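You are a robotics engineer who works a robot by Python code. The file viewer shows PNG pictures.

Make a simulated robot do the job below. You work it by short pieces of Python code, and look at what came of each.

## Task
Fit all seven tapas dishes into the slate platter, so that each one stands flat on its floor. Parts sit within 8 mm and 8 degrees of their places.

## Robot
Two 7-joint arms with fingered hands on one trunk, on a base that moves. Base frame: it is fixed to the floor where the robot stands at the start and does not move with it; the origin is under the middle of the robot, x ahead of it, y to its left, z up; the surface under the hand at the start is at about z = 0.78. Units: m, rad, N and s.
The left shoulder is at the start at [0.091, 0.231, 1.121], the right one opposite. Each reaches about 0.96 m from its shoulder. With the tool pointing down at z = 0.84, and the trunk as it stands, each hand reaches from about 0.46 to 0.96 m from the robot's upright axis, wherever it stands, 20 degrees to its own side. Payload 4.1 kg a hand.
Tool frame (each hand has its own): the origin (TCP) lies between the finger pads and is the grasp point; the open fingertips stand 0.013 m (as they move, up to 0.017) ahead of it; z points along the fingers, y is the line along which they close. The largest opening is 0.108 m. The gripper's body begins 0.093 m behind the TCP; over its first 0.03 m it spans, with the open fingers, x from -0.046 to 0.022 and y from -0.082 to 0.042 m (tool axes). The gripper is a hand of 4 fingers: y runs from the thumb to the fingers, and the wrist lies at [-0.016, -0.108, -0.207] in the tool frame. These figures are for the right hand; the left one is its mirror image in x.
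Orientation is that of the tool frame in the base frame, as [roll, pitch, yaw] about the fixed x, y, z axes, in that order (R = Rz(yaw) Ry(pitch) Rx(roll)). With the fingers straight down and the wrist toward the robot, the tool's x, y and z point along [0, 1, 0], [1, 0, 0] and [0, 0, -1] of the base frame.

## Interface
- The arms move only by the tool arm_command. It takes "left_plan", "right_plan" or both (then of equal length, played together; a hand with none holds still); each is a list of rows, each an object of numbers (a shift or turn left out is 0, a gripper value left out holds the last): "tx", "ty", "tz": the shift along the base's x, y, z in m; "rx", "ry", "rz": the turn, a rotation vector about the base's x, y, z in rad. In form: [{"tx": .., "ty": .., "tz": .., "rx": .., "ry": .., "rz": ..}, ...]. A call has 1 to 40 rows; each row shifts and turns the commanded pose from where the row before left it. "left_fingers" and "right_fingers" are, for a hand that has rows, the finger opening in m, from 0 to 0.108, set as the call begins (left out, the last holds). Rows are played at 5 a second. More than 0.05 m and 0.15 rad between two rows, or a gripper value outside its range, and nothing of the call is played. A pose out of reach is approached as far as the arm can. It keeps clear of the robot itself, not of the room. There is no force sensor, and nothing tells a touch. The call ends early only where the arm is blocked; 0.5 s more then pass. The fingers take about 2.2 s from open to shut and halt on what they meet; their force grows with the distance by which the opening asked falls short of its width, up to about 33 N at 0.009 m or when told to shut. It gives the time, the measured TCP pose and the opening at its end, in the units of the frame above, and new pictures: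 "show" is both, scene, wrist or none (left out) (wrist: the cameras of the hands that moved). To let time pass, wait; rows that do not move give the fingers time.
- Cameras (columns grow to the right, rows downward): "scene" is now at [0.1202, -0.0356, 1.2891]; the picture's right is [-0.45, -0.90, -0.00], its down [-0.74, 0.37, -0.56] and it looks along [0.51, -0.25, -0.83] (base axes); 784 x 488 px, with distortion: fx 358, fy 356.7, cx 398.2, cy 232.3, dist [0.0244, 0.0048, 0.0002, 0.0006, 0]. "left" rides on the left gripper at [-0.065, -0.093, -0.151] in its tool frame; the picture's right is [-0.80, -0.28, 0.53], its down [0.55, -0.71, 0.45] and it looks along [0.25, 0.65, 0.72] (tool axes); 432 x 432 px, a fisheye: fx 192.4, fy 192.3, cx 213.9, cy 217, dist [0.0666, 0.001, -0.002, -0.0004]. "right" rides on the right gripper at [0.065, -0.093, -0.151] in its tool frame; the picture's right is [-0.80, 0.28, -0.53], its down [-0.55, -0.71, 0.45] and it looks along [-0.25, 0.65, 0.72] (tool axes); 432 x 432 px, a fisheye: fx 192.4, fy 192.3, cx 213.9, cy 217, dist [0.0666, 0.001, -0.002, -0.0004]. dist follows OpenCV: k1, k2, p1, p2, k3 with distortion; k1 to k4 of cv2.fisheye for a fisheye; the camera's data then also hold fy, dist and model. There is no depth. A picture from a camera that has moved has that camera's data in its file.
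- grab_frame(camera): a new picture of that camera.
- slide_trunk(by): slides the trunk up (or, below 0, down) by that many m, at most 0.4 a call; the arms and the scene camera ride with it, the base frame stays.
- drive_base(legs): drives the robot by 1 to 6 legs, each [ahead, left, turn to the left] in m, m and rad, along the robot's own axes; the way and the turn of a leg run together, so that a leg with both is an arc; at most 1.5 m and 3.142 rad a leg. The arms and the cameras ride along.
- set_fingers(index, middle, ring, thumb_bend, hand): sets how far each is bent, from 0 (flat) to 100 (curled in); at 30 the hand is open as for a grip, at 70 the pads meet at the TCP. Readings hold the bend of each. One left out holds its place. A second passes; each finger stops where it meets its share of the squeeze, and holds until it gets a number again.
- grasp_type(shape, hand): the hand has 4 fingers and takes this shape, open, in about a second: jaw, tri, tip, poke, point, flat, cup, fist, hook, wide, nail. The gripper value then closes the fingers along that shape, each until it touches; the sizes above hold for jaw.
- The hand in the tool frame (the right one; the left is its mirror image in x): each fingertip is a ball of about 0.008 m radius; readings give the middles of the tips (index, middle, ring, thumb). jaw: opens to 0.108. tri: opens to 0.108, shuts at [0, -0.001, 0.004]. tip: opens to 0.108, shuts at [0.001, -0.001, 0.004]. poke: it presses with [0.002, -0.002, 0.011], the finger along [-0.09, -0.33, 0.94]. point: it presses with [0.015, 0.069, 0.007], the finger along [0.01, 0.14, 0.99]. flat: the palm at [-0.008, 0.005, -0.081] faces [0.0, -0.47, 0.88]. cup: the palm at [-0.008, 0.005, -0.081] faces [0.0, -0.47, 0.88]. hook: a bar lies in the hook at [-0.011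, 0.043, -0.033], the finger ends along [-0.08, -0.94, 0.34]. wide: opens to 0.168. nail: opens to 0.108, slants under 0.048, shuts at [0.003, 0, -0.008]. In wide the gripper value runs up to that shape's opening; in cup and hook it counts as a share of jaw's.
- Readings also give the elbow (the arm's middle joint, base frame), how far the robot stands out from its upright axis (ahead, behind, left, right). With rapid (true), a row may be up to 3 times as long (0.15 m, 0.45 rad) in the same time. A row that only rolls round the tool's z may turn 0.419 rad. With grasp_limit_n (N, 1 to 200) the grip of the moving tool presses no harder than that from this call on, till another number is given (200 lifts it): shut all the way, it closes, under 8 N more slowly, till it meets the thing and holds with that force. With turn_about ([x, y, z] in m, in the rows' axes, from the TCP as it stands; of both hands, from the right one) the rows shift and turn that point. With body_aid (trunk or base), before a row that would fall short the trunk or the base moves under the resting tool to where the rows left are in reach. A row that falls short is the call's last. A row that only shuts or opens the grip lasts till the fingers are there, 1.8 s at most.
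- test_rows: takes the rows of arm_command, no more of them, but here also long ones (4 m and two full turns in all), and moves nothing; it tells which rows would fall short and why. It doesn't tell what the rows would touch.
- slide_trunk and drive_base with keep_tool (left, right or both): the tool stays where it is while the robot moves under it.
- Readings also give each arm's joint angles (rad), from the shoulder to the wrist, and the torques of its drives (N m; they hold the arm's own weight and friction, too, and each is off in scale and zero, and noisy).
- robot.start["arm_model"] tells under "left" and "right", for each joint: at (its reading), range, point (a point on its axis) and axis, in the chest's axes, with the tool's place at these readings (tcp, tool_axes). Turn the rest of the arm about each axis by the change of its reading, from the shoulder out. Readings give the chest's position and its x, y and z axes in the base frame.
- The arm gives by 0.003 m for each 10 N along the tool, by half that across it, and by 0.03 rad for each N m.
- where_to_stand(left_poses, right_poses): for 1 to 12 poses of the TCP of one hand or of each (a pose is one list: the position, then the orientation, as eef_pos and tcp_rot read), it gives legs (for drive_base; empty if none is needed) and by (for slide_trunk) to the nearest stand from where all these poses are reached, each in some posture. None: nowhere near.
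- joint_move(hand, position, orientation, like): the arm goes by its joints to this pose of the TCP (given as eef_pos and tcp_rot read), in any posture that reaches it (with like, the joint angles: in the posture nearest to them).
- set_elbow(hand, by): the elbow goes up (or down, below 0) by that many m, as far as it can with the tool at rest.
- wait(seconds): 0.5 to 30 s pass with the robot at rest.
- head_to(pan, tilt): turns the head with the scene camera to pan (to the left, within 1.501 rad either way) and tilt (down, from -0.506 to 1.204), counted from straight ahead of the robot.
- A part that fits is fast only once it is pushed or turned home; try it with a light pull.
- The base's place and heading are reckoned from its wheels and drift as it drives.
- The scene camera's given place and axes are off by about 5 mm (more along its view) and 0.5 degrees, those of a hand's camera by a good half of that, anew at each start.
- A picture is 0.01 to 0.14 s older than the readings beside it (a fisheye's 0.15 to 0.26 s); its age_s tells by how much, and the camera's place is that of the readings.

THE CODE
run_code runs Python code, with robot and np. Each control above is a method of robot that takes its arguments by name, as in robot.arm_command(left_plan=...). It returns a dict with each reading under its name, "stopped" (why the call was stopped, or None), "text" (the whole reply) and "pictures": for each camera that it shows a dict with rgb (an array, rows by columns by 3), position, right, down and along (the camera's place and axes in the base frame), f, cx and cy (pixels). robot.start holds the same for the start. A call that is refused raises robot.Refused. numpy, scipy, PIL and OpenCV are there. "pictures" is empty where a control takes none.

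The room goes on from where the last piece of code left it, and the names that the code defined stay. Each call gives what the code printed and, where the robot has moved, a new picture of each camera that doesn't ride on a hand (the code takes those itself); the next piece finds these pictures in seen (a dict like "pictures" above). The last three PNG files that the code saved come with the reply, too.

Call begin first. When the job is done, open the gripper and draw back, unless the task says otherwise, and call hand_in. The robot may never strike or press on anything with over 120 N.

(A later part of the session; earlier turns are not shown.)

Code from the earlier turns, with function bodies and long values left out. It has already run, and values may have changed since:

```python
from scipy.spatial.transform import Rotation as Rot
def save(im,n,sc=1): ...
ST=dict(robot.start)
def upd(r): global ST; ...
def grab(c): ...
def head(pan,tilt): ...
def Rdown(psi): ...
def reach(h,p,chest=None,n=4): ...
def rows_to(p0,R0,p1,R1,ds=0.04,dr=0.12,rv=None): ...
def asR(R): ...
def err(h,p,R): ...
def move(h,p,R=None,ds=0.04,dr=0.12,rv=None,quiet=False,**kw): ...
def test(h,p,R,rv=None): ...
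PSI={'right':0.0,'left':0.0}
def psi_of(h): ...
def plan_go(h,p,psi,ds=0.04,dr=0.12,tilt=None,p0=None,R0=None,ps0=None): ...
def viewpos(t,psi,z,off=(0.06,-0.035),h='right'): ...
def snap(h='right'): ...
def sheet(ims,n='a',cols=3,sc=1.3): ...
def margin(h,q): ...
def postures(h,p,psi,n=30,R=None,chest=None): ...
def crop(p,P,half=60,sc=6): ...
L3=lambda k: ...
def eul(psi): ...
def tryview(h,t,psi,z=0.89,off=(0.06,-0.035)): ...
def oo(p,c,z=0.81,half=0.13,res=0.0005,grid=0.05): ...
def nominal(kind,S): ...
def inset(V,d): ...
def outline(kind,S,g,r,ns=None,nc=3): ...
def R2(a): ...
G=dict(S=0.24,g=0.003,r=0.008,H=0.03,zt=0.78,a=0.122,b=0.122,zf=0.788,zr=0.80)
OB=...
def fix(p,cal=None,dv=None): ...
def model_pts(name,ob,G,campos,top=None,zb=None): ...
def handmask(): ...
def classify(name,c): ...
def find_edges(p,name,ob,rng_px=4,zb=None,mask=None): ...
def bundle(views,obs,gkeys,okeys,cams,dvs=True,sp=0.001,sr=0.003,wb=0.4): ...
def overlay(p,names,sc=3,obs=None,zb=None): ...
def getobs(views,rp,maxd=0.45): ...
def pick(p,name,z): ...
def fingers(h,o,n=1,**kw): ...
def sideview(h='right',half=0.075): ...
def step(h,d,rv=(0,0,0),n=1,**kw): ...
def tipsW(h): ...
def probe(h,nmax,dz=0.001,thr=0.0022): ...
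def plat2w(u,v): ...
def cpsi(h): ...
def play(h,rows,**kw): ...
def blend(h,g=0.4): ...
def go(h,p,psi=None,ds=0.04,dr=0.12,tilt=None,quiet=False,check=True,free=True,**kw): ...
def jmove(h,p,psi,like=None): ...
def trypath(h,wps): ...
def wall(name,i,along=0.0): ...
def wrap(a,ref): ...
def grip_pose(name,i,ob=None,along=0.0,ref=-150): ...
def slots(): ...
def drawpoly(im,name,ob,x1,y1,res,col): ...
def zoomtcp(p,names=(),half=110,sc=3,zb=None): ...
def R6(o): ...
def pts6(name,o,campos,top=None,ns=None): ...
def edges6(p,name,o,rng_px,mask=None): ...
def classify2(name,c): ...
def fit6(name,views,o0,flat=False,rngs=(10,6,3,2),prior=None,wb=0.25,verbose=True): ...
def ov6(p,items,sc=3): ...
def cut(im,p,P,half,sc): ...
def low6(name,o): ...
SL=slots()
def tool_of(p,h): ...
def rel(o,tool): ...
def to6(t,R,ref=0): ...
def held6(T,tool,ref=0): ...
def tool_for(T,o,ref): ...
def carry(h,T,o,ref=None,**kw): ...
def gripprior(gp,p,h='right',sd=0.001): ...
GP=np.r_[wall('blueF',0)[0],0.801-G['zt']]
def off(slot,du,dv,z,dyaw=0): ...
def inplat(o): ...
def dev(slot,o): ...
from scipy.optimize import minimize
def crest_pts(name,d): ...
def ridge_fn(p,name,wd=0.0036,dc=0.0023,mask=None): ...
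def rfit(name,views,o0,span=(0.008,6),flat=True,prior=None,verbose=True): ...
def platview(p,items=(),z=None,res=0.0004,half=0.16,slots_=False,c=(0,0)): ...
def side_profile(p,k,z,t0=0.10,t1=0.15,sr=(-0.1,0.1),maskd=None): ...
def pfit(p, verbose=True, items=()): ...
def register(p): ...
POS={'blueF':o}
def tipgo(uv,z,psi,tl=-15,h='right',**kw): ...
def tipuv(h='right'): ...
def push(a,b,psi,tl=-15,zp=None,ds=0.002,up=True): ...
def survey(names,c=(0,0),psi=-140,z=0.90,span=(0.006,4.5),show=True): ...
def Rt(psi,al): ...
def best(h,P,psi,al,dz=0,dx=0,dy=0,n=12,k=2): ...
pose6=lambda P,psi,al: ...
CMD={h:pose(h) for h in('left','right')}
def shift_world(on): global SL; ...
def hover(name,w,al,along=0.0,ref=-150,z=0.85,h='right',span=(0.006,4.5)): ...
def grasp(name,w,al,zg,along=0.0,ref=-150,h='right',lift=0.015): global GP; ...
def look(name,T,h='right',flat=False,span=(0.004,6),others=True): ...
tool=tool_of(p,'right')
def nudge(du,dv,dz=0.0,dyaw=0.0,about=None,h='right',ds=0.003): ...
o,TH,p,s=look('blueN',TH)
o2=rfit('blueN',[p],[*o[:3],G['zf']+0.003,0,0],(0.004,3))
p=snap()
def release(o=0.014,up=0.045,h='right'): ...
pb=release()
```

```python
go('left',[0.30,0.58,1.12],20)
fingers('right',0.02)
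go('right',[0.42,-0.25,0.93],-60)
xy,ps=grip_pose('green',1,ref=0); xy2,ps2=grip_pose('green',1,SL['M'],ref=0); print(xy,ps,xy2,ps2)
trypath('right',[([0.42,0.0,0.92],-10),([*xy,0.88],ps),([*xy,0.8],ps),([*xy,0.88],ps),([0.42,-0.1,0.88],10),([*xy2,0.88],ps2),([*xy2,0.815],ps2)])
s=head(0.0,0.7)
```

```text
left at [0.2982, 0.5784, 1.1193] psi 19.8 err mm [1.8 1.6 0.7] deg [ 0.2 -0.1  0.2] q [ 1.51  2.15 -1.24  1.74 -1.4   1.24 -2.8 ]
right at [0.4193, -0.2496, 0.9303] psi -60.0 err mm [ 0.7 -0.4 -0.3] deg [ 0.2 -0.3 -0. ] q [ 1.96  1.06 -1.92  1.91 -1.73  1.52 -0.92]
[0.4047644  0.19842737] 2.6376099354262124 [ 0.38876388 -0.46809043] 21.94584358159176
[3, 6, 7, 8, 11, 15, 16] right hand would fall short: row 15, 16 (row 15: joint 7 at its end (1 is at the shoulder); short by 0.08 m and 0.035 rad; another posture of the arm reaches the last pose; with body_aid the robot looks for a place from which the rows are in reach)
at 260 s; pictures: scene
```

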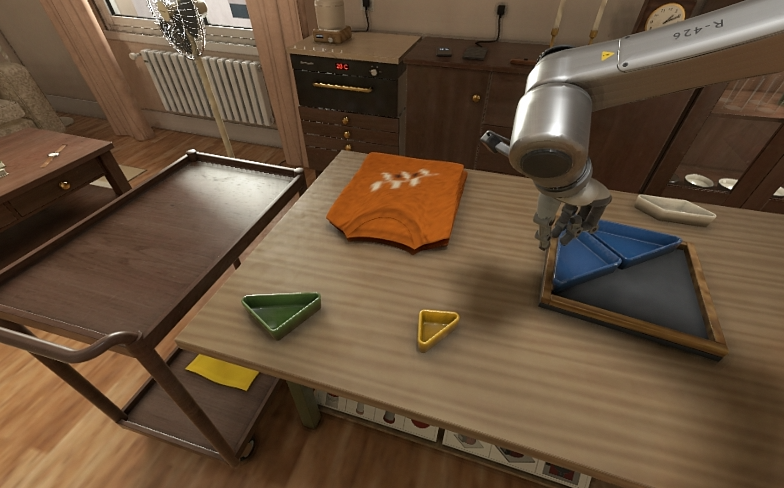

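```python
print(ST['right_joint angles'])
for lab,P,psi in [('place',[*xy2,0.815],ps2),('pick',[*xy,0.80],ps),('mid',[0.42,-0.15,1.0],0)]:
    out=postures('right',P,psi,50,Rt(psi,7)); print(lab)
    for m_,q,el in sorted([o for o in out if o[1][2]<0.3],key=lambda a:(a[1][5]>0,a[1][0])): print('  ',round(m_,2),np.round(q,2),np.round(el,2))
```

```text
[1.963, 1.058, -1.92, 1.909, -1.726, 1.518, -0.918]
place
   0.05 [-0.93  2.52  0.27  1.88  2.63 -0.12 -0.5 ] [ 0.11 -0.49  1.3 ]
   0.07 [-0.93  2.5   0.27  1.91  2.48 -0.1  -0.37] [ 0.11 -0.49  1.3 ]
   0.47 [ 0.15  1.28 -0.12  2.05  1.24 -1.2   0.17] [-0.01 -0.6   0.99]
   0.47 [ 0.15  1.06  0.04  2.04  1.15 -1.43  0.08] [-0.   -0.57  0.92]
   0.47 [ 0.16  1.01  0.07  2.04  1.12 -1.49  0.06] [ 0.   -0.56  0.9 ]
   0.2 [ 0.26  0.7   0.27  2.03  0.93 -1.81 -0.12] [ 0.05 -0.48  0.83]
   0.45 [ 0.41  1.62 -0.66  2.07  1.36 -0.79  0.29] [-0.   -0.61  1.12]
   0.43 [ 0.84  1.71 -1.2   2.08  1.37 -0.63  0.34] [ 0.01 -0.61  1.16]
   0.43 [ 1.37  1.72 -1.83  2.09  1.35 -0.5   0.38] [ 0.03 -0.6   1.2 ]
   0.35 [ 1.69  1.69 -2.22  2.08  1.34 -0.41  0.42] [ 0.04 -0.59  1.22]
   0.35 [ 1.69  1.69 -2.22  2.08  1.34 -0.41  0.42] [ 0.04 -0.59  1.22]
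   0.05 [ 1.92  1.63 -2.52  2.07  1.31 -0.31  0.47] [ 0.05 -0.57  1.24]
   0.1 [-1.05  2.33  0.23  1.78  0.02  0.19  1.87] [ 0.07 -0.54  1.26]
   0.1 [-0.92  2.47  0.11  1.98  1.29  0.07  0.74] [ 0.1 -0.5  1.3]
   0.08 [ 0.31  1.49 -0.42  1.65 -1.53  0.93  2.92] [ 0.   -0.61  1.07]
   0.17 [ 0.98  1.69 -1.39  1.69 -1.23  0.6   2.83] [ 0.03 -0.6   1.17]
   0.22 [ 1.72  1.65 -2.34  1.71 -0.93  0.38  2.62] [ 0.05 -0.58  1.22]
pick
   0.05 [ 0.77 -0.35 -0.73  1.47 -0.12 -1.87  0.94] [ 0.16 -0.05  0.84]
   0.05 [ 0.77 -0.35 -0.73  1.47 -0.12 -1.87  0.94] [ 0.16 -0.05  0.84]
   0.05 [ 0.77 -0.35 -0.73  1.47 -0.12 -1.87  0.94] [ 0.16 -0.06  0.84]
   0.05 [ 0.77 -0.35 -0.74  1.47 -0.12 -1.87  0.94] [ 0.16 -0.06  0.84]
   0.06 [ 0.77 -0.35 -0.74  1.47 -0.11 -1.87  0.94] [ 0.16 -0.06  0.84]
   0.06 [ 0.77 -0.34 -0.74  1.47 -0.11 -1.87  0.95] [ 0.16 -0.06  0.84]
   0.07 [ 0.78 -0.33 -0.75  1.48 -0.09 -1.87  0.97] [ 0.16 -0.06  0.84]
   0.12 [ 0.89 -0.19 -0.9   1.54  0.16 -1.88  1.17] [ 0.21 -0.1   0.86]
   0.31 [ 1.25  0.09 -1.28  1.65  0.69 -1.7   1.65] [ 0.3  -0.16  0.97]
   0.39 [ 1.35  0.13 -1.37  1.67  0.79 -1.62  1.74] [ 0.31 -0.16  1.01]
   0.39 [ 1.35  0.13 -1.37  1.67  0.79 -1.61  1.74] [ 0.31 -0.16  1.01]
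   0.59 [ 1.62  0.18 -1.63  1.7   1.01 -1.36  1.94] [ 0.32 -0.15  1.11]
   0.48 [ 2.08  0.08 -2.09  1.72  1.29 -0.82  2.19] [ 0.27 -0.07  1.25]
   0.06 [ 2.49 -0.27 -2.51  1.71  1.59 -0.18  2.36] [0.14 0.06 1.29]
   0.05 [ 2.5  -0.28 -2.51  1.71  1.59 -0.18  2.36] [0.14 0.06 1.29]
   0.08 [ 1.08 -0.03 -0.77  1.44 -2.79  1.81 -2.07] [ 0.27 -0.14  0.92]
   0.54 [ 1.5   0.14 -1.3   1.35 -2.2   1.46 -1.67] [ 0.32 -0.15  1.07]
   0.55 [ 1.55  0.15 -1.37  1.34 -2.13  1.41 -1.63] [ 0.32 -0.15  1.09]
   0.54 [ 1.8   0.14 -1.7   1.31 -1.84  1.14 -1.52] [ 0.31 -0.12  1.17]
   0.4 [ 2.13  0.01 -2.16  1.3  -1.36  0.72 -1.5 ] [ 0.25 -0.04  1.25]
   0.1 [ 2.32 -0.13 -2.46  1.34 -0.88  0.44 -1.7 ] [0.2  0.01 1.28]
mid
   0.18 [ 1.2   0.96 -0.77  2.29  1.18 -1.83  1.4 ] [ 0.25 -0.47  1.08]
   0.22 [ 1.23  0.99 -0.81  2.29  1.19 -1.79  1.41] [ 0.24 -0.47  1.09]
   0.21 [ 1.5   1.15 -1.19  2.3   1.27 -1.5   1.5 ] [ 0.22 -0.49  1.19]
   0.21 [ 1.57  1.17 -1.27  2.31  1.28 -1.45  1.52] [ 0.22 -0.49  1.21]
   0.2 [ 2.07  1.18 -1.9   2.31  1.33 -1.06  1.61] [ 0.18 -0.45  1.32]
   0.19 [ 2.43  1.02 -2.38  2.3   1.35 -0.71  1.7 ] [ 0.15 -0.39  1.4 ]
   0.06 [ 2.52  0.95 -2.51  2.3   1.34 -0.59  1.74] [ 0.14 -0.36  1.43]
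   0.05 [ 2.52  0.94 -2.51  2.3   1.34 -0.58  1.74] [ 0.14 -0.36  1.43]
   0.05 [ 2.52  0.94 -2.51  2.3   1.34 -0.58  1.74] [ 0.14 -0.36  1.43]
   0.05 [ 2.52  0.94 -2.52  2.3   1.34 -0.58  1.74] [ 0.14 -0.36  1.43]
   0.2 [ 1.23  0.94 -0.64  1.91 -1.98  1.81 -2.12] [ 0.25 -0.46  1.09]
   0.27 [ 1.28  0.99 -0.74  1.91 -1.93  1.74 -2.09] [ 0.25 -0.47  1.11]
   0.6 [ 2.    1.16 -1.76  1.91 -1.6   1.11 -1.96] [ 0.19 -0.45  1.31]
   0.61 [ 2.1   1.14 -1.9   1.91 -1.56  1.02 -1.96] [ 0.19 -0.44  1.33]
   0.6 [ 2.14  1.13 -1.96  1.91 -1.54  0.98 -1.96] [ 0.18 -0.43  1.34]
   0.6 [ 2.15  1.13 -1.97  1.91 -1.54  0.98 -1.96] [ 0.18 -0.43  1.34]
   0.29 [ 2.35  1.03 -2.27  1.9  -1.41  0.77 -1.99] [ 0.17 -0.39  1.39]
   0.06 [ 2.48  0.93 -2.5   1.9  -1.26  0.59 -2.05] [ 0.15 -0.35  1.42]
   0.05 [ 2.49  0.92 -2.52  1.91 -1.25  0.58 -2.06] [ 0.15 -0.35  1.42]
at 260 s; pictures: none, as the robot has not moved
```

```python
go('right',[0.5,-0.15,1.05],0)
jmove('right',[0.5,-0.15,1.05],0,like=[1.7,1.1,-1.4,2.1,1.28,-1.3,1.55])
trypath('right',[([0.44,0.05,0.95],0),([*xy,0.88],ps),([*xy,0.8],ps),([*xy,0.88],ps),([0.42,-0.1,0.88],10),([*xy2,0.88],ps2),([*xy2,0.815],ps2)])
```

```text
right at [0.4989, -0.1498, 1.0483] psi -0.1 err mm [ 1.1 -0.2  1.7] deg [-0.1 -0.3  0.1] q [ 2.01  1.11 -1.72  1.7  -1.62  1.09 -2.08]
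right jm [0.4995, -0.1495, 1.0507] 0.1 [ 1.79  1.14 -1.48  2.1   1.25 -1.27  1.44] [0.2179, -0.4673, 1.258]
[3, 5, 6, 7, 10, 14, 15] every row is in reach
at 266 s; pictures: scene
```

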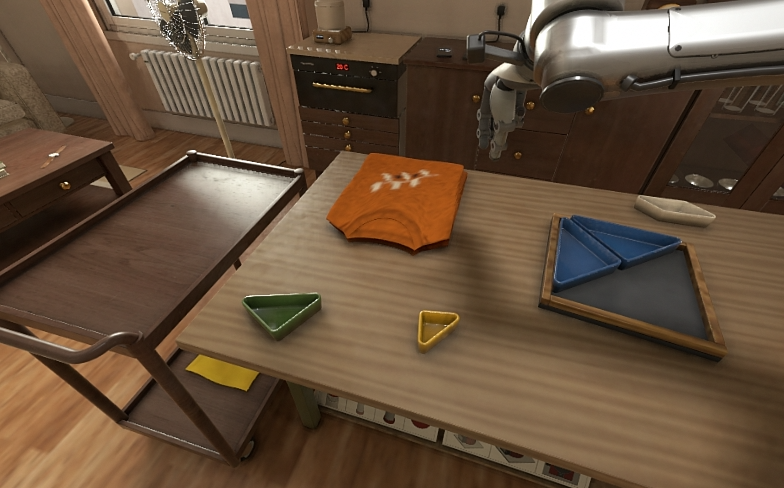

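```python
def hover(name,w,al,along=0.0,ref=-150,z=0.85,h='right'):
    xy,ps=grip_pose(name,w,along=along,ref=ref); tl=(np.radians(al),0,0)
    go(h,[*xy,z],ps,tilt=tl); p=snap(h)
    o0=np.array([*OB[name][:3],G['zt'],0,0])
    o=fit6(name,[p],o0,flat=True,rngs=(8,4,2)); rfit(name,[p],o,(0.002,1.5)); print('  was',np.round(OB[name],4),'elbow',ST[h+'_elbow']); OB[name]=o[:3].copy()
    save(ov6(p,[(name,o)],2),'a'); return p
go('right',[0.44,0.05,0.95],0)
go('right',[*xy,0.9],ps)
p=hover('green',1,7,ref=0)
```

```text
right at [0.4417, 0.0491, 0.949] psi 0.0 err mm [-1.7  0.9  1. ] deg [ 0.2 -0.  -0. ] q [ 1.75  0.64 -1.54  2.09  1.07 -1.45  1.9 ]
right at [0.405, 0.1963, 0.8996] psi 2.3 err mm [-0.2  2.1  0.4] deg [ 0.4 -0.2  0.3] q [ 1.77  0.25 -1.56  1.83  1.05 -1.47  1.99]
right at [0.4051, 0.1985, 0.8483] psi 2.8 err mm [-0.3 -0.1  1.7] deg [-0.2 -0.2 -0.2] q [ 1.68  0.22 -1.58  1.75  1.08 -1.39  1.92]
green fit [0.3802, 0.1976, 184.1902, 0.7815, 0.0, 0.0] n [29] med 0.15 sd [0.6 0.8 0.7]
green ridge [0.3769, 0.2004, 182.0458, 0.7815, 0.0, 0.0] score 0.423
  was [  0.3806   0.1973 182.6376] elbow [0.3214, -0.1608, 1.1423]
at 271 s; pictures: scene, a.png
```

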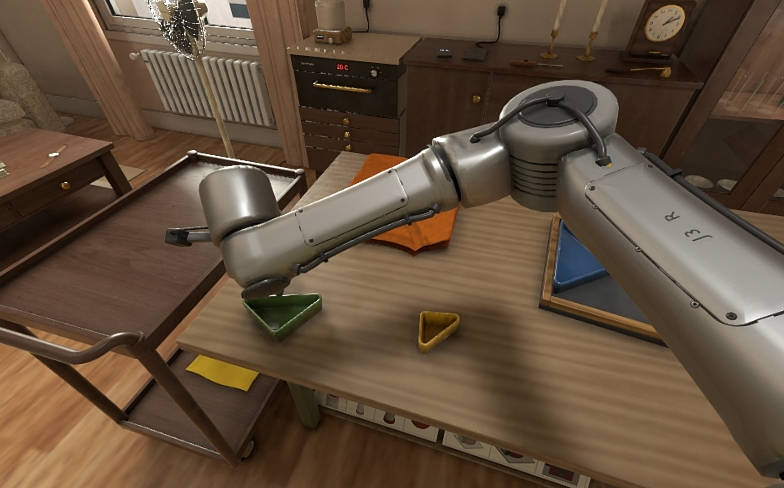

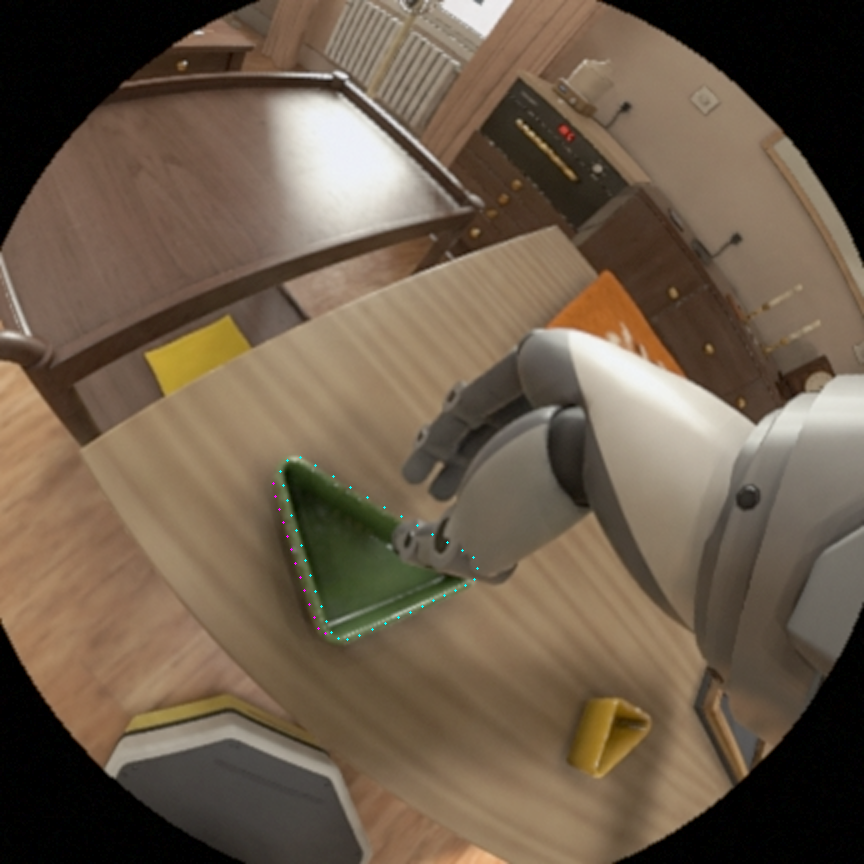

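```python
OB['green']=np.array([0.3785,0.199,183.0])
TH=grasp('green',1,8,0.802,ref=0)
def look2(name,T,h='right',rngs=(8,4,2)):
    p=snap(h); s=grab('scene'); tool=tool_of(p,h); o0=held6(T,tool); pr=gripprior(GP,p,h)
    o=fit6(name,[p],o0,rngs=rngs,prior=pr); o2=rfit(name,[p],o,(0.002,1.5),flat=False,prior=pr)
    print('  pred',np.round(o0,4).tolist(),'low/high',np.round(low6(name,o),4),'tips',ST[h+'_fingertips'])
    it=[(name,o)]
    save(np.hstack([ov6(p,it,2),cut(ov6(s,it,8),s,(o[0],o[1],o[3]),54,8)]),'a')
    return o,o2,p,s
o,o2,p,s=look2('green',TH)
```

```text
right at [0.4037, 0.201, 0.826] psi 2.8 err mm [-1.  -0.7  0. ] deg [-0.1 -0.1  0.2] q [ 1.68  0.2  -1.61  1.72  1.09 -1.36  1.93]
right at [0.4025, 0.201, 0.8032] psi 2.8 err mm [ 0.2 -0.7 -1.2] deg [-0.2 -0.1  0.2] q [ 1.65  0.19 -1.63  1.71  1.05 -1.35  1.94]
[[0.0095, 0.0065, 0.0042], [-0.0101, 0.0055, 0.0036], [-0.0276, -0.0042, -0.0711], [0.0016, -0.0077, 0.0024]] [0.4031, 0.201, 0.8026]
green fit [0.3822, 0.1944, -180.8747, 0.7917, 3.7003, -9.6337] n [33] med 0.09 sd [0.8 0.7 0.5 0.9 1.8 2.4]
green ridge [0.3784, 0.1969, -182.9722, 0.7964, 1.0863, 4.5851] score 0.104
  pred [0.3785, 0.1999, -177.2232, 0.7949, -0.0093, -0.0474] low/high [0.7833 0.8001] tips [[0.0095, 0.0065, 0.0042], [-0.0101, 0.0055, 0.0036], [-0.0276, -0.0042, -0.0711], [0.0016, -0.0077, 0.0024]]
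at 278 s; pictures: scene, a.png
```

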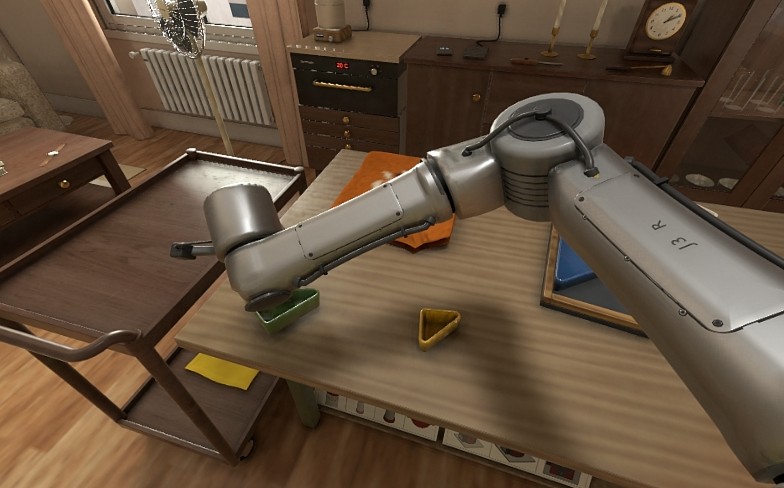

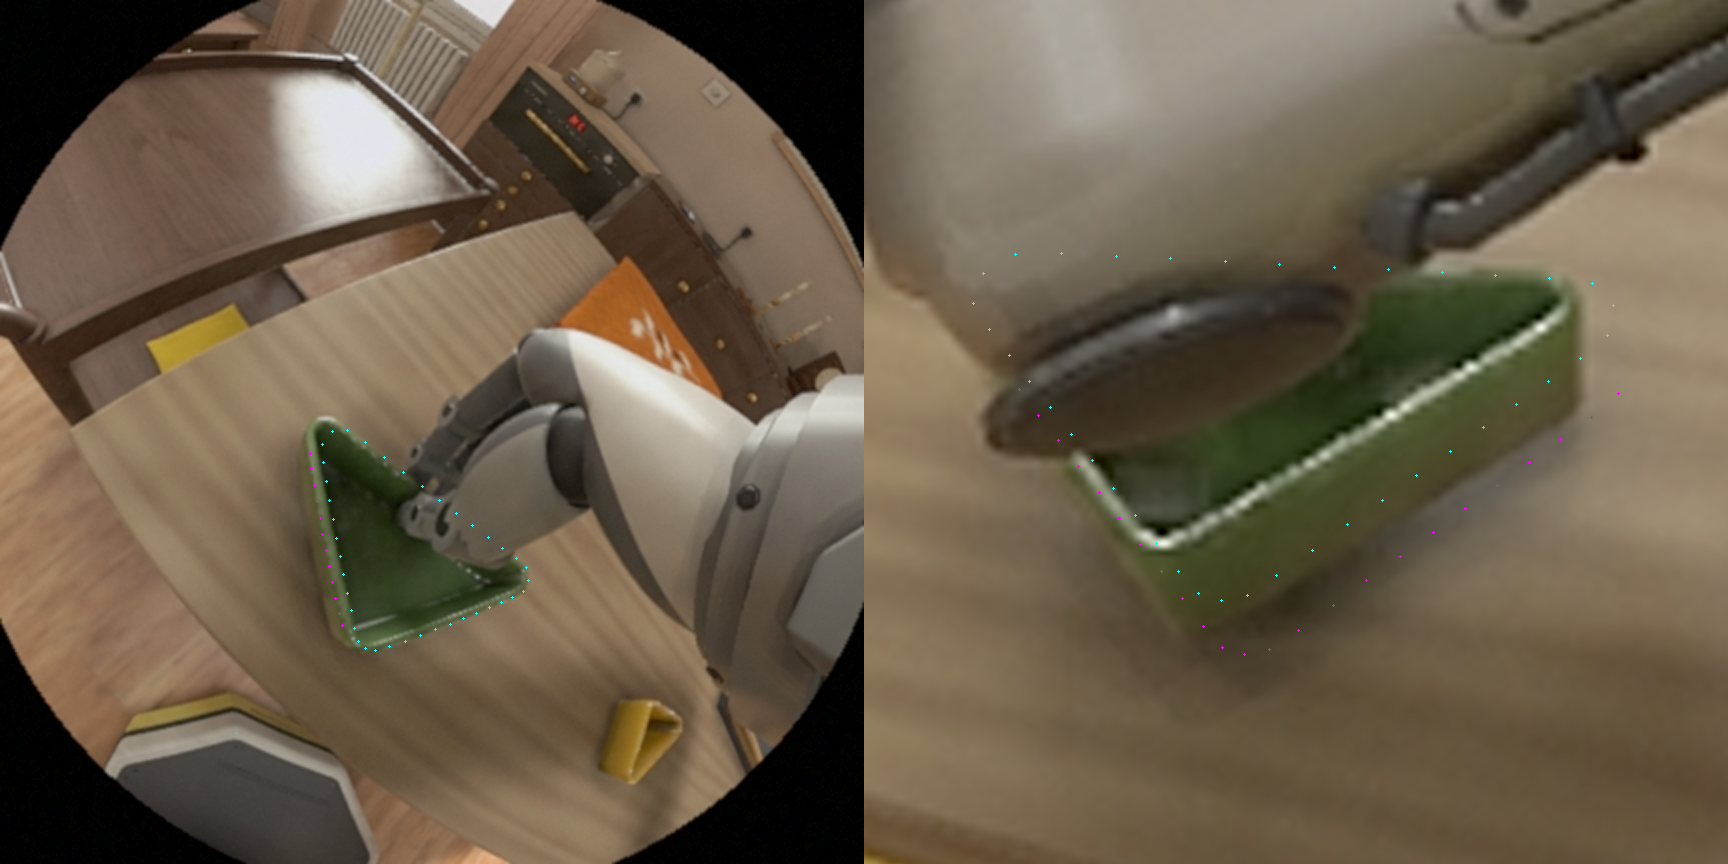

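```python
def hfit(name,views,o0,wallN,h='right',yr=6,tr=(-15,15),verbose=True,ws=None):
    fs=[ridge_fn(p,name) for p in views]; R0=R6(o0); g0=np.array([o0[0],o0[1],o0[3]])+R0@GP
    n=R0@np.r_[np.cos(np.radians(wallN)),np.sin(np.radians(wallN)),0]; t=np.cross([0,0,1],n); ws=ws or [1]+[0.7]*(len(views)-1)
    def mk(x):
        R=Rot.from_rotvec(np.radians(x[0])*np.array([0,0,1])+np.radians(x[1])*t+np.radians(x[2])*n).as_matrix()@R0
        return to6(g0+(x[3]*n+x[4]*t+np.array([0,0,x[5]]))*1e-3-R@GP,R,o0[2])
    def F(x):
        o=mk(x); return -sum(w*f(o) for w,f in zip(ws,fs))/sum(ws)+0.0015*(x[3]**2+x[4]**2+x[5]**2)+0.0005*x[2]**2
    c=sorted((F(np.array([a,b,0,d,e,0.])),a,b,d,e) for a in np.arange(-yr,yr+.1,2) for b in np.arange(tr[0],tr[1]+.1,3) for d in(-2,0,2) for e in (-2,0,2))
    best=None
    for _,a,b,d,e in c[:4]:
        x0=np.array([a,b,0,d,e,0.]); r=minimize(F,x0,method='Nelder-Mead',options=dict(initial_simplex=x0+np.vstack([np.zeros(6),np.diag([1,2,2,1,1,1.5])]),xatol=0.05,fatol=1e-4))
        if best is None or r.fun<best.fun: best=r
    o=mk(best.x)
    if verbose: print(name,'held',np.round(o,4).tolist(),'x(yaw,tilt+=far side up,roll,n,t,z)',np.round(best.x,1),'score %.3f'%-best.fun,'low/high',np.round(low6(name,o),4))
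    return o
def show2(p,s,it,n='a'):
    o=it[0][1]; save(np.hstack([ov6(p,it,2),cut(ov6(s,it,8),s,(o[0],o[1],o[3]),54,8)]),n)
o0=held6(TH,tool_of(p,'right'))
o=hfit('green',[p],o0,180); o=hfit('green',[p,s],o0,180); show2(p,s,[('green',o)])
```

```text
green held [0.3744, 0.2029, -183.8801, 0.7987, 0.0483, 3.0403] x(yaw,tilt+=far side up,roll,n,t,z) [-6.7  3.1  0.  -3.   0.3  2.5] score 0.323 low/high [0.7971 0.8013]
green held [0.3753, 0.2007, -182.3938, 0.7966, -1.0785, 3.0192] x(yaw,tilt+=far side up,roll,n,t,z) [-5.2  3.1 -1.1 -2.2 -1.   0.4] score 0.271 low/high [0.794  0.7992]
at 278 s; pictures: a.png
```

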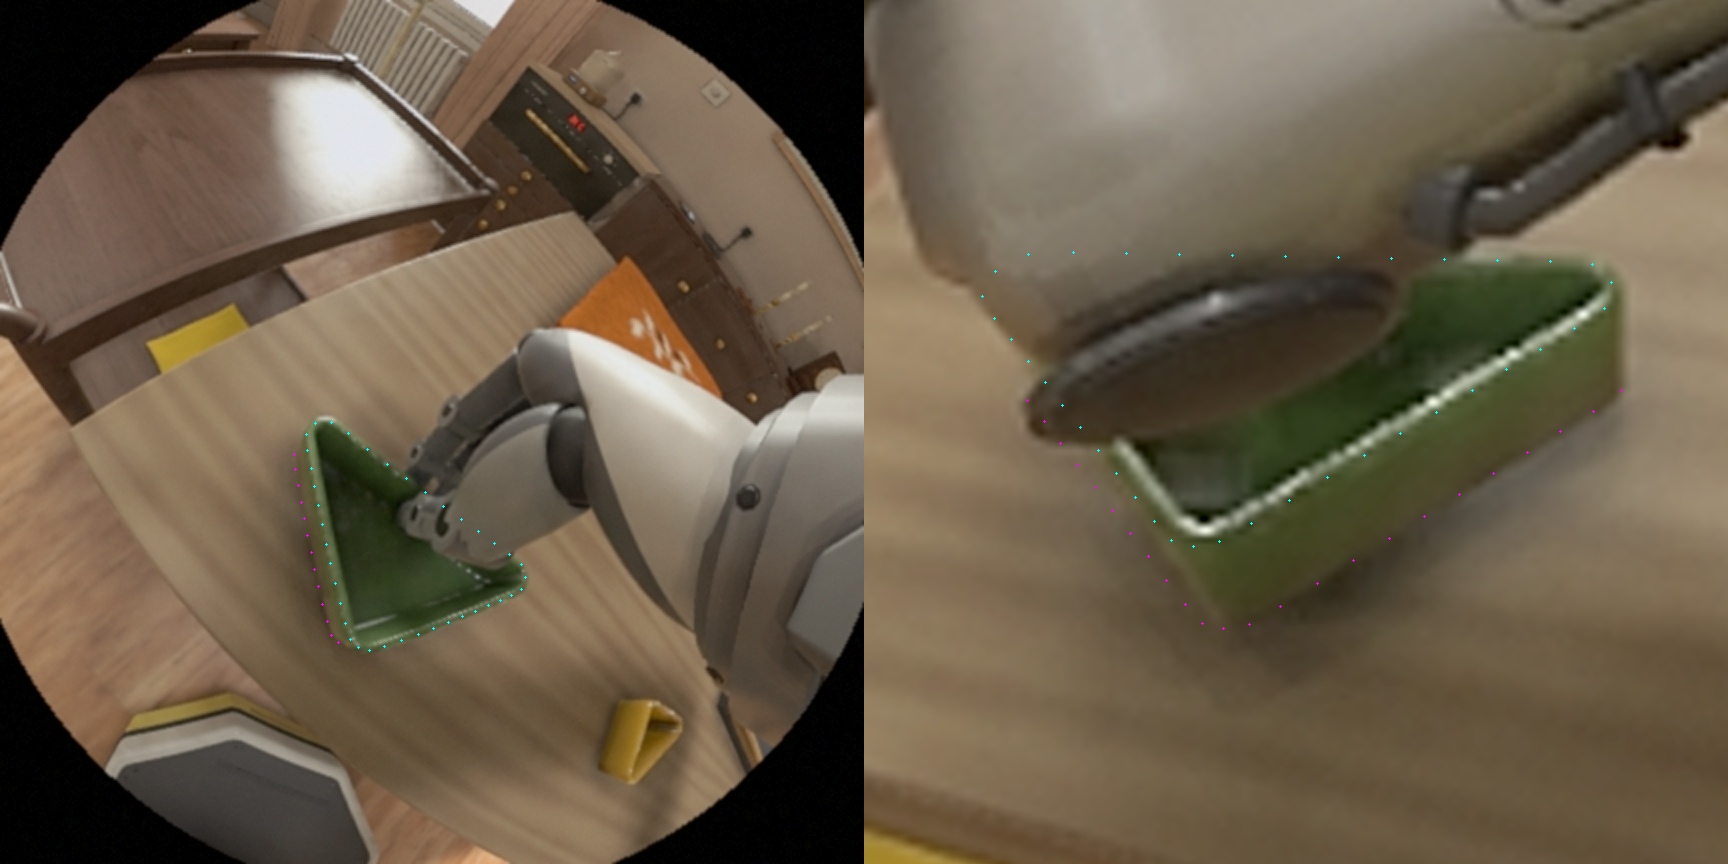

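```python
o=hfit('green',[p],o0,180); TH=rel(o,tool_of(p,'right')); PSI['right']=3
carry('right',TH,[*o[:3],0.86,0,0],ds=0.008)
tg=off('M',0.007,0.007,0.86); tg[2]=wrap(tg[2],o[2])
carry('right',TH,[0.40,-0.12,(tg[2]+o[2])/2,0.86,0,0],ds=0.015,dr=0.06)
upd(robot.head_to(pan=-0.65,tilt=0.68))
carry('right',TH,tg,ds=0.015,dr=0.06)
tg[3]=0.82; carry('right',TH,tg,ds=0.006)
def look3(name,T,wallN,slot,h='right',both=False,yr=6,tr=(-6,6)):
    p=snap(h); s=grab('scene'); tool=tool_of(p,h); o0=held6(T,tool,SL[slot][2]); pfit(p)
    o=hfit(name,[p,s] if both else [p],o0,wallN,yr=yr,tr=tr); print('  dev',dev(slot,o),'pred',dev(slot,o0),'tips',ST[h+'_fingertips'])
    it=[(name,o)]+[(k,v) for k,v in POS.items() if k!=name]; show2(p,s,it[:1])
    save(np.hstack([platview(p,it),platview(s,it)]),'b')
    return o,rel(o,tool),p,s
o,TH,p,s=look3('green',TH,180,'M')
```

```text
green held [0.3744, 0.2029, -183.8801, 0.7987, 0.0483, 3.0403] x(yaw,tilt+=far side up,roll,n,t,z) [-6.7  3.1  0.  -3.   0.3  2.5] score 0.323 low/high [0.7971 0.8013]
right at [0.4015, 0.2013, 0.8793] psi 2.7 err mm [ 0.1  0.1 -0.6] deg [ 0.3 -0.2 -0.1] q [ 1.75  0.23 -1.55  1.78  1.11 -1.43  1.94]
right at [0.4243, -0.1142, 0.8772] psi 15.5 err mm [ 2.6 -1.2  1.5] deg [0.  0.1 0.1] q [ 1.56  1.08 -1.66  2.31  0.91 -1.1   1.5 ]
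right at [0.4035, -0.4628, 0.8781] psi 28.5 err mm [-2.9 -0.1  0.6] deg [-0.1  0.1  0. ] q [ 1.55  1.77 -1.8   2.07  1.67 -0.62  0.07]
right at [0.4004, -0.4635, 0.8386] psi 28.8 err mm [0.2 0.6 0.1] deg [-0.2 -0.1 -0.3] q [ 1.47  1.74 -1.83  2.07  1.59 -0.53  0.1 ]
  platter seen off by (u,v mm, deg) [-1.8  0.8] -0.49 n [ 1  3 28 40] score 41
green held [0.3736, -0.4727, -156.121, 0.8209, 3.2079, -0.1055] x(yaw,tilt+=far side up,roll,n,t,z) [ 1.6 -1.3  2.7 -1.5  1.6  1.3] score 0.460 low/high [0.8179 0.8248]
  dev [5.  6.9 1.9] pred [7.1 6.3 0.3] tips [[0.0091, 0.0053, 0.0025], [-0.0101, 0.0055, 0.0036], [-0.0276, -0.0042, -0.0711], [0.0016, -0.0077, 0.0024]]
at 295 s; pictures: scene, a.png, b.png
```

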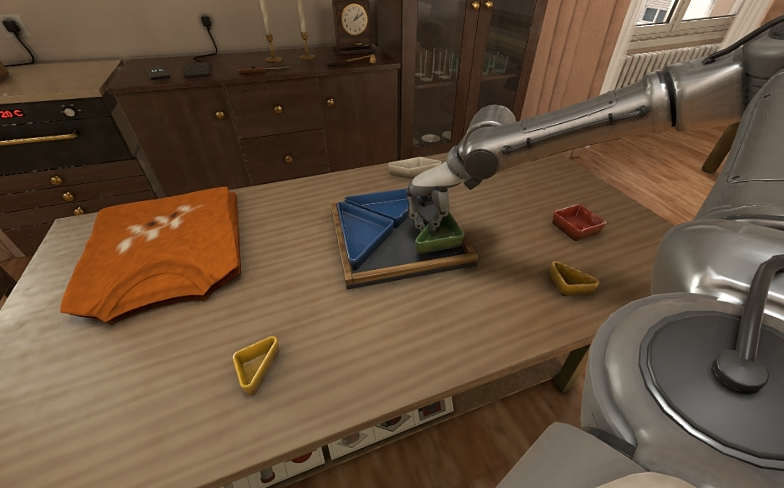

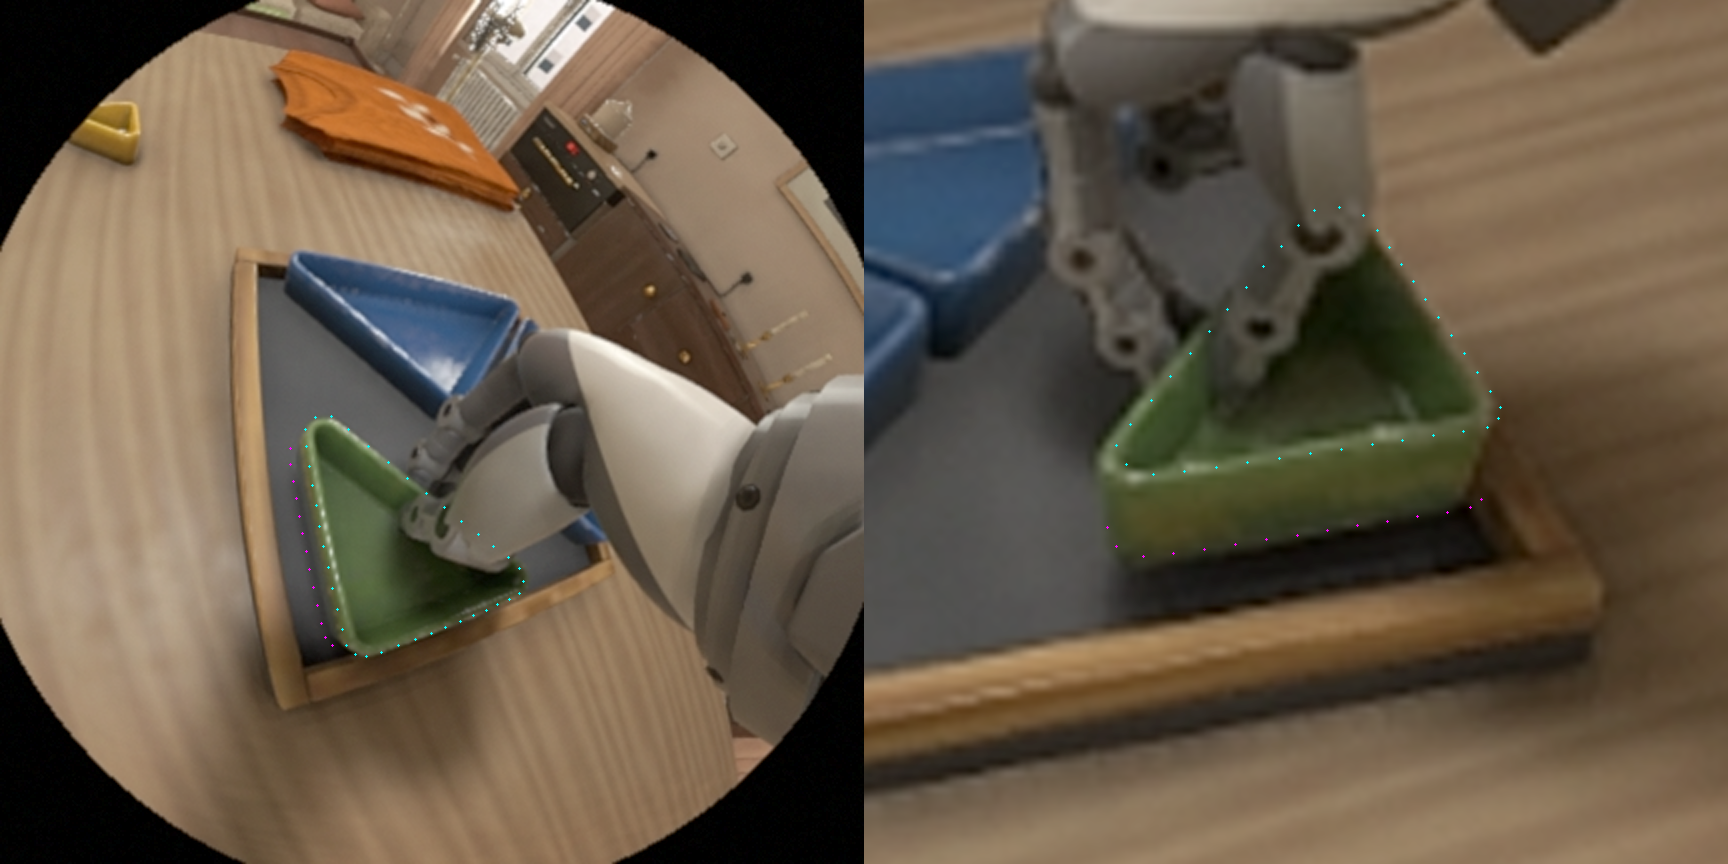

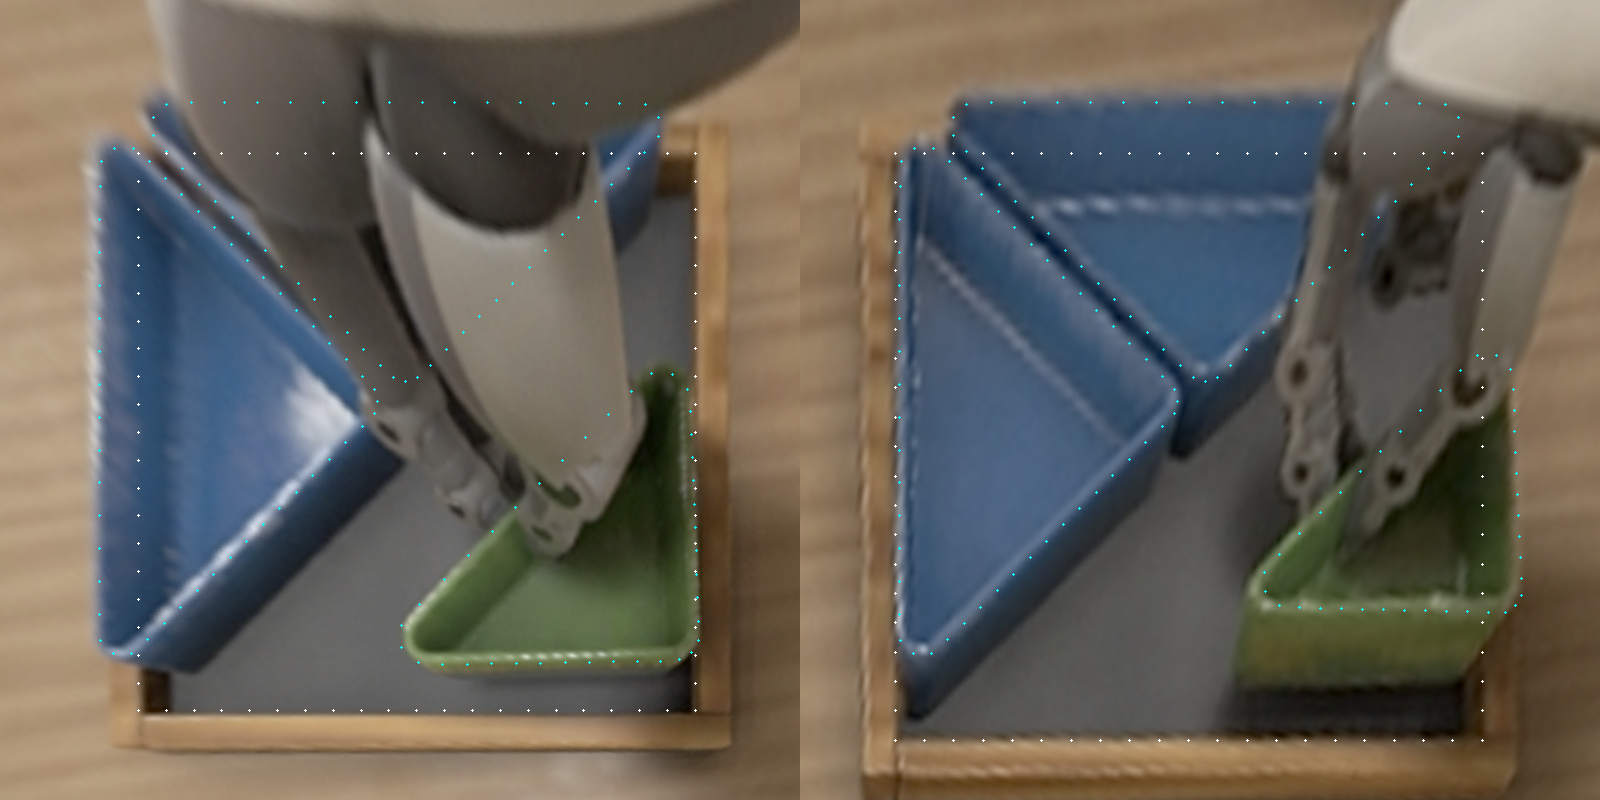

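```python
nudge(0,0,0,-1.2,o)
nudge(0,0,0.8178-CMD['right'][0][2],ds=0.005)
o,TH,p,s=look3('green',TH,180,'M')
register(p); o2=rfit('green',[p],[*o[:3],G['zf']+0.003,0,0],(0.004,3)); print(dev('M',o2))
```

```text
nudged [0.4007, -0.4634, 0.8398] lag mm [-0.   0.3  1.1]
nudged [0.4004, -0.4644, 0.8185] lag mm [-0.3 -0.7  0.7]
  platter seen off by (u,v mm, deg) [-1.4 -2.6] 0.38 n [ 0  3 34 36] score 50
green held [0.3723, -0.4743, -157.6408, 0.8018, 1.8749, 0.914] x(yaw,tilt+=far side up,roll,n,t,z) [-0.4  1.6 -0.8 -0.5 -0.8  0.7] score 0.567 low/high [0.7993 0.8042]
  dev [4.4 4.9 0.4] pred [4.5 6.4 0.8] tips [[0.0091, 0.0053, 0.0025], [-0.0101, 0.0055, 0.0036], [-0.0276, -0.0042, -0.0711], [0.0016, -0.0077, 0.0024]]
  platter seen off by (u,v mm, deg) [-1.4 -2.6] 0.38 n [ 0  3 34 36] score 50
green ridge [0.3763, -0.4735, -159.2087, 0.7978, 0.0, 0.0] score 0.502
[ 7.7  7.3 -1.2]
at 298 s; pictures: scene, a.png, b.png
```

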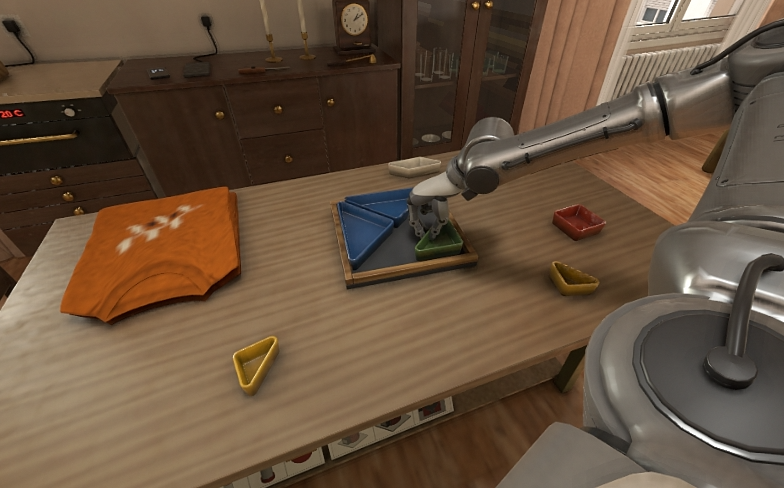

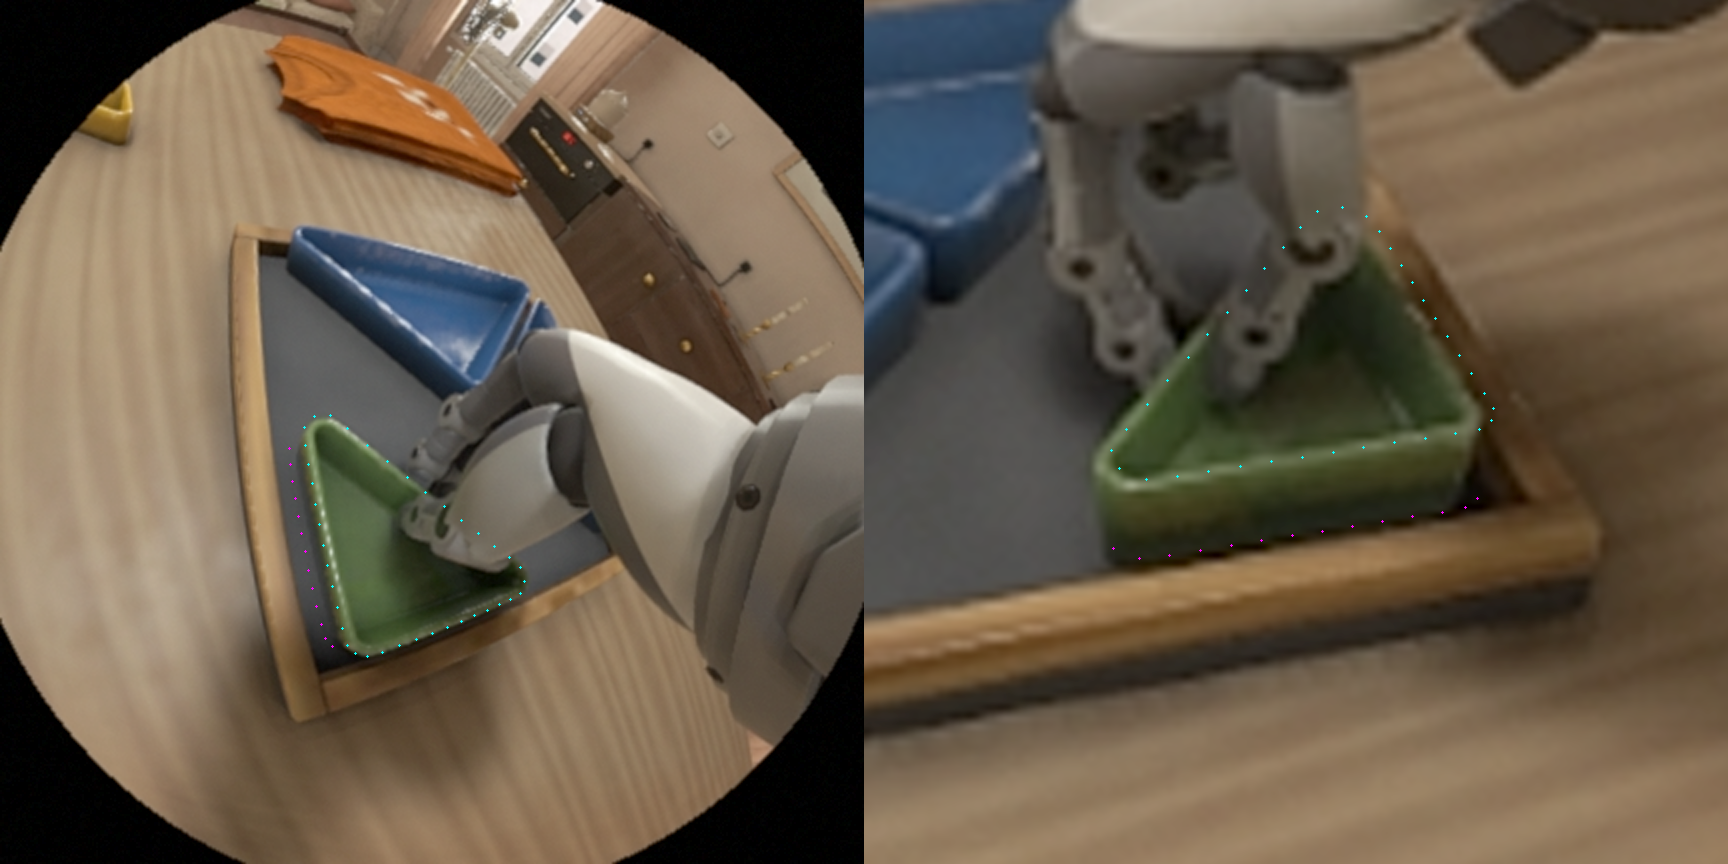

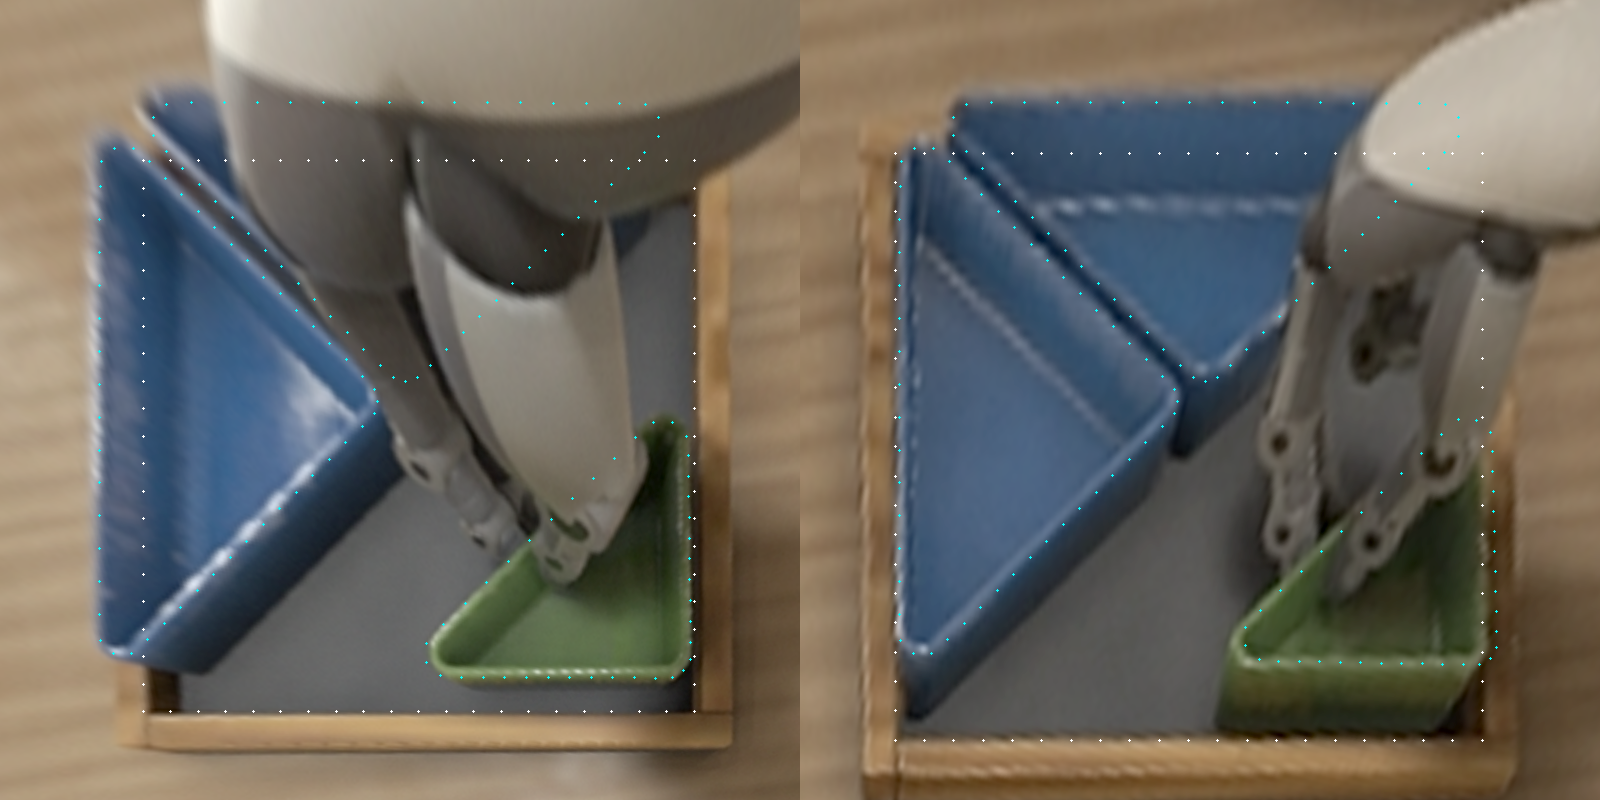

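```python
nudge(-0.008,-0.0085,0,ds=0.002)
nudge(0,0,-0.003,ds=0.001)
p=snap(); print(ST['right_fingertips'])
pb=release()
POS['green']=off('M',-0.001,-0.001,G['zf'])
survey(['blueF','blueN','green'],(0.0,0.0),0,z=0.91)
save(np.hstack([platview(p,POS.items()),platview(pb,POS.items())]),'a')
```

```text
nudged [0.3889, -0.4695, 0.8175] lag mm [-1.2 -1.1 -0.3]
nudged [0.3894, -0.4684, 0.8156] lag mm [-0.7  0.   0.8]
[[0.0091, 0.0053, 0.0025], [-0.0101, 0.0055, 0.0036], [-0.0276, -0.0042, -0.0711], [0.0016, -0.0077, 0.0024]]
open [[0.0085, 0.0152, 0.0038], [-0.0091, 0.0149, 0.0044], [-0.0266, -0.0082, -0.0589], [-0.0003, -0.015, 0.003]]
  platter seen off by (u,v mm, deg) [ 0.8 -0.1] 0.34 n [ 1  1  0 23] score 19
blueF ridge [0.5445, -0.4667, 156.2262, 0.7948, 0.0, 0.0] score 0.444
    B blueF dev u,v,yaw [-1.1 -1.1 -0.7]
blueN ridge [0.5034, -0.3584, -113.6748, 0.7948, 0.0, 0.0] score 0.443
    A blueN dev u,v,yaw [-0.8  2.  -0.6]
green ridge [0.366, -0.4792, -158.1056, 0.7948, 0.0, 0.0] score 0.403
    M green dev u,v,yaw [ 0.5 -2.  -0.1]
at 307 s; pictures: scene, b.png, a.png
```

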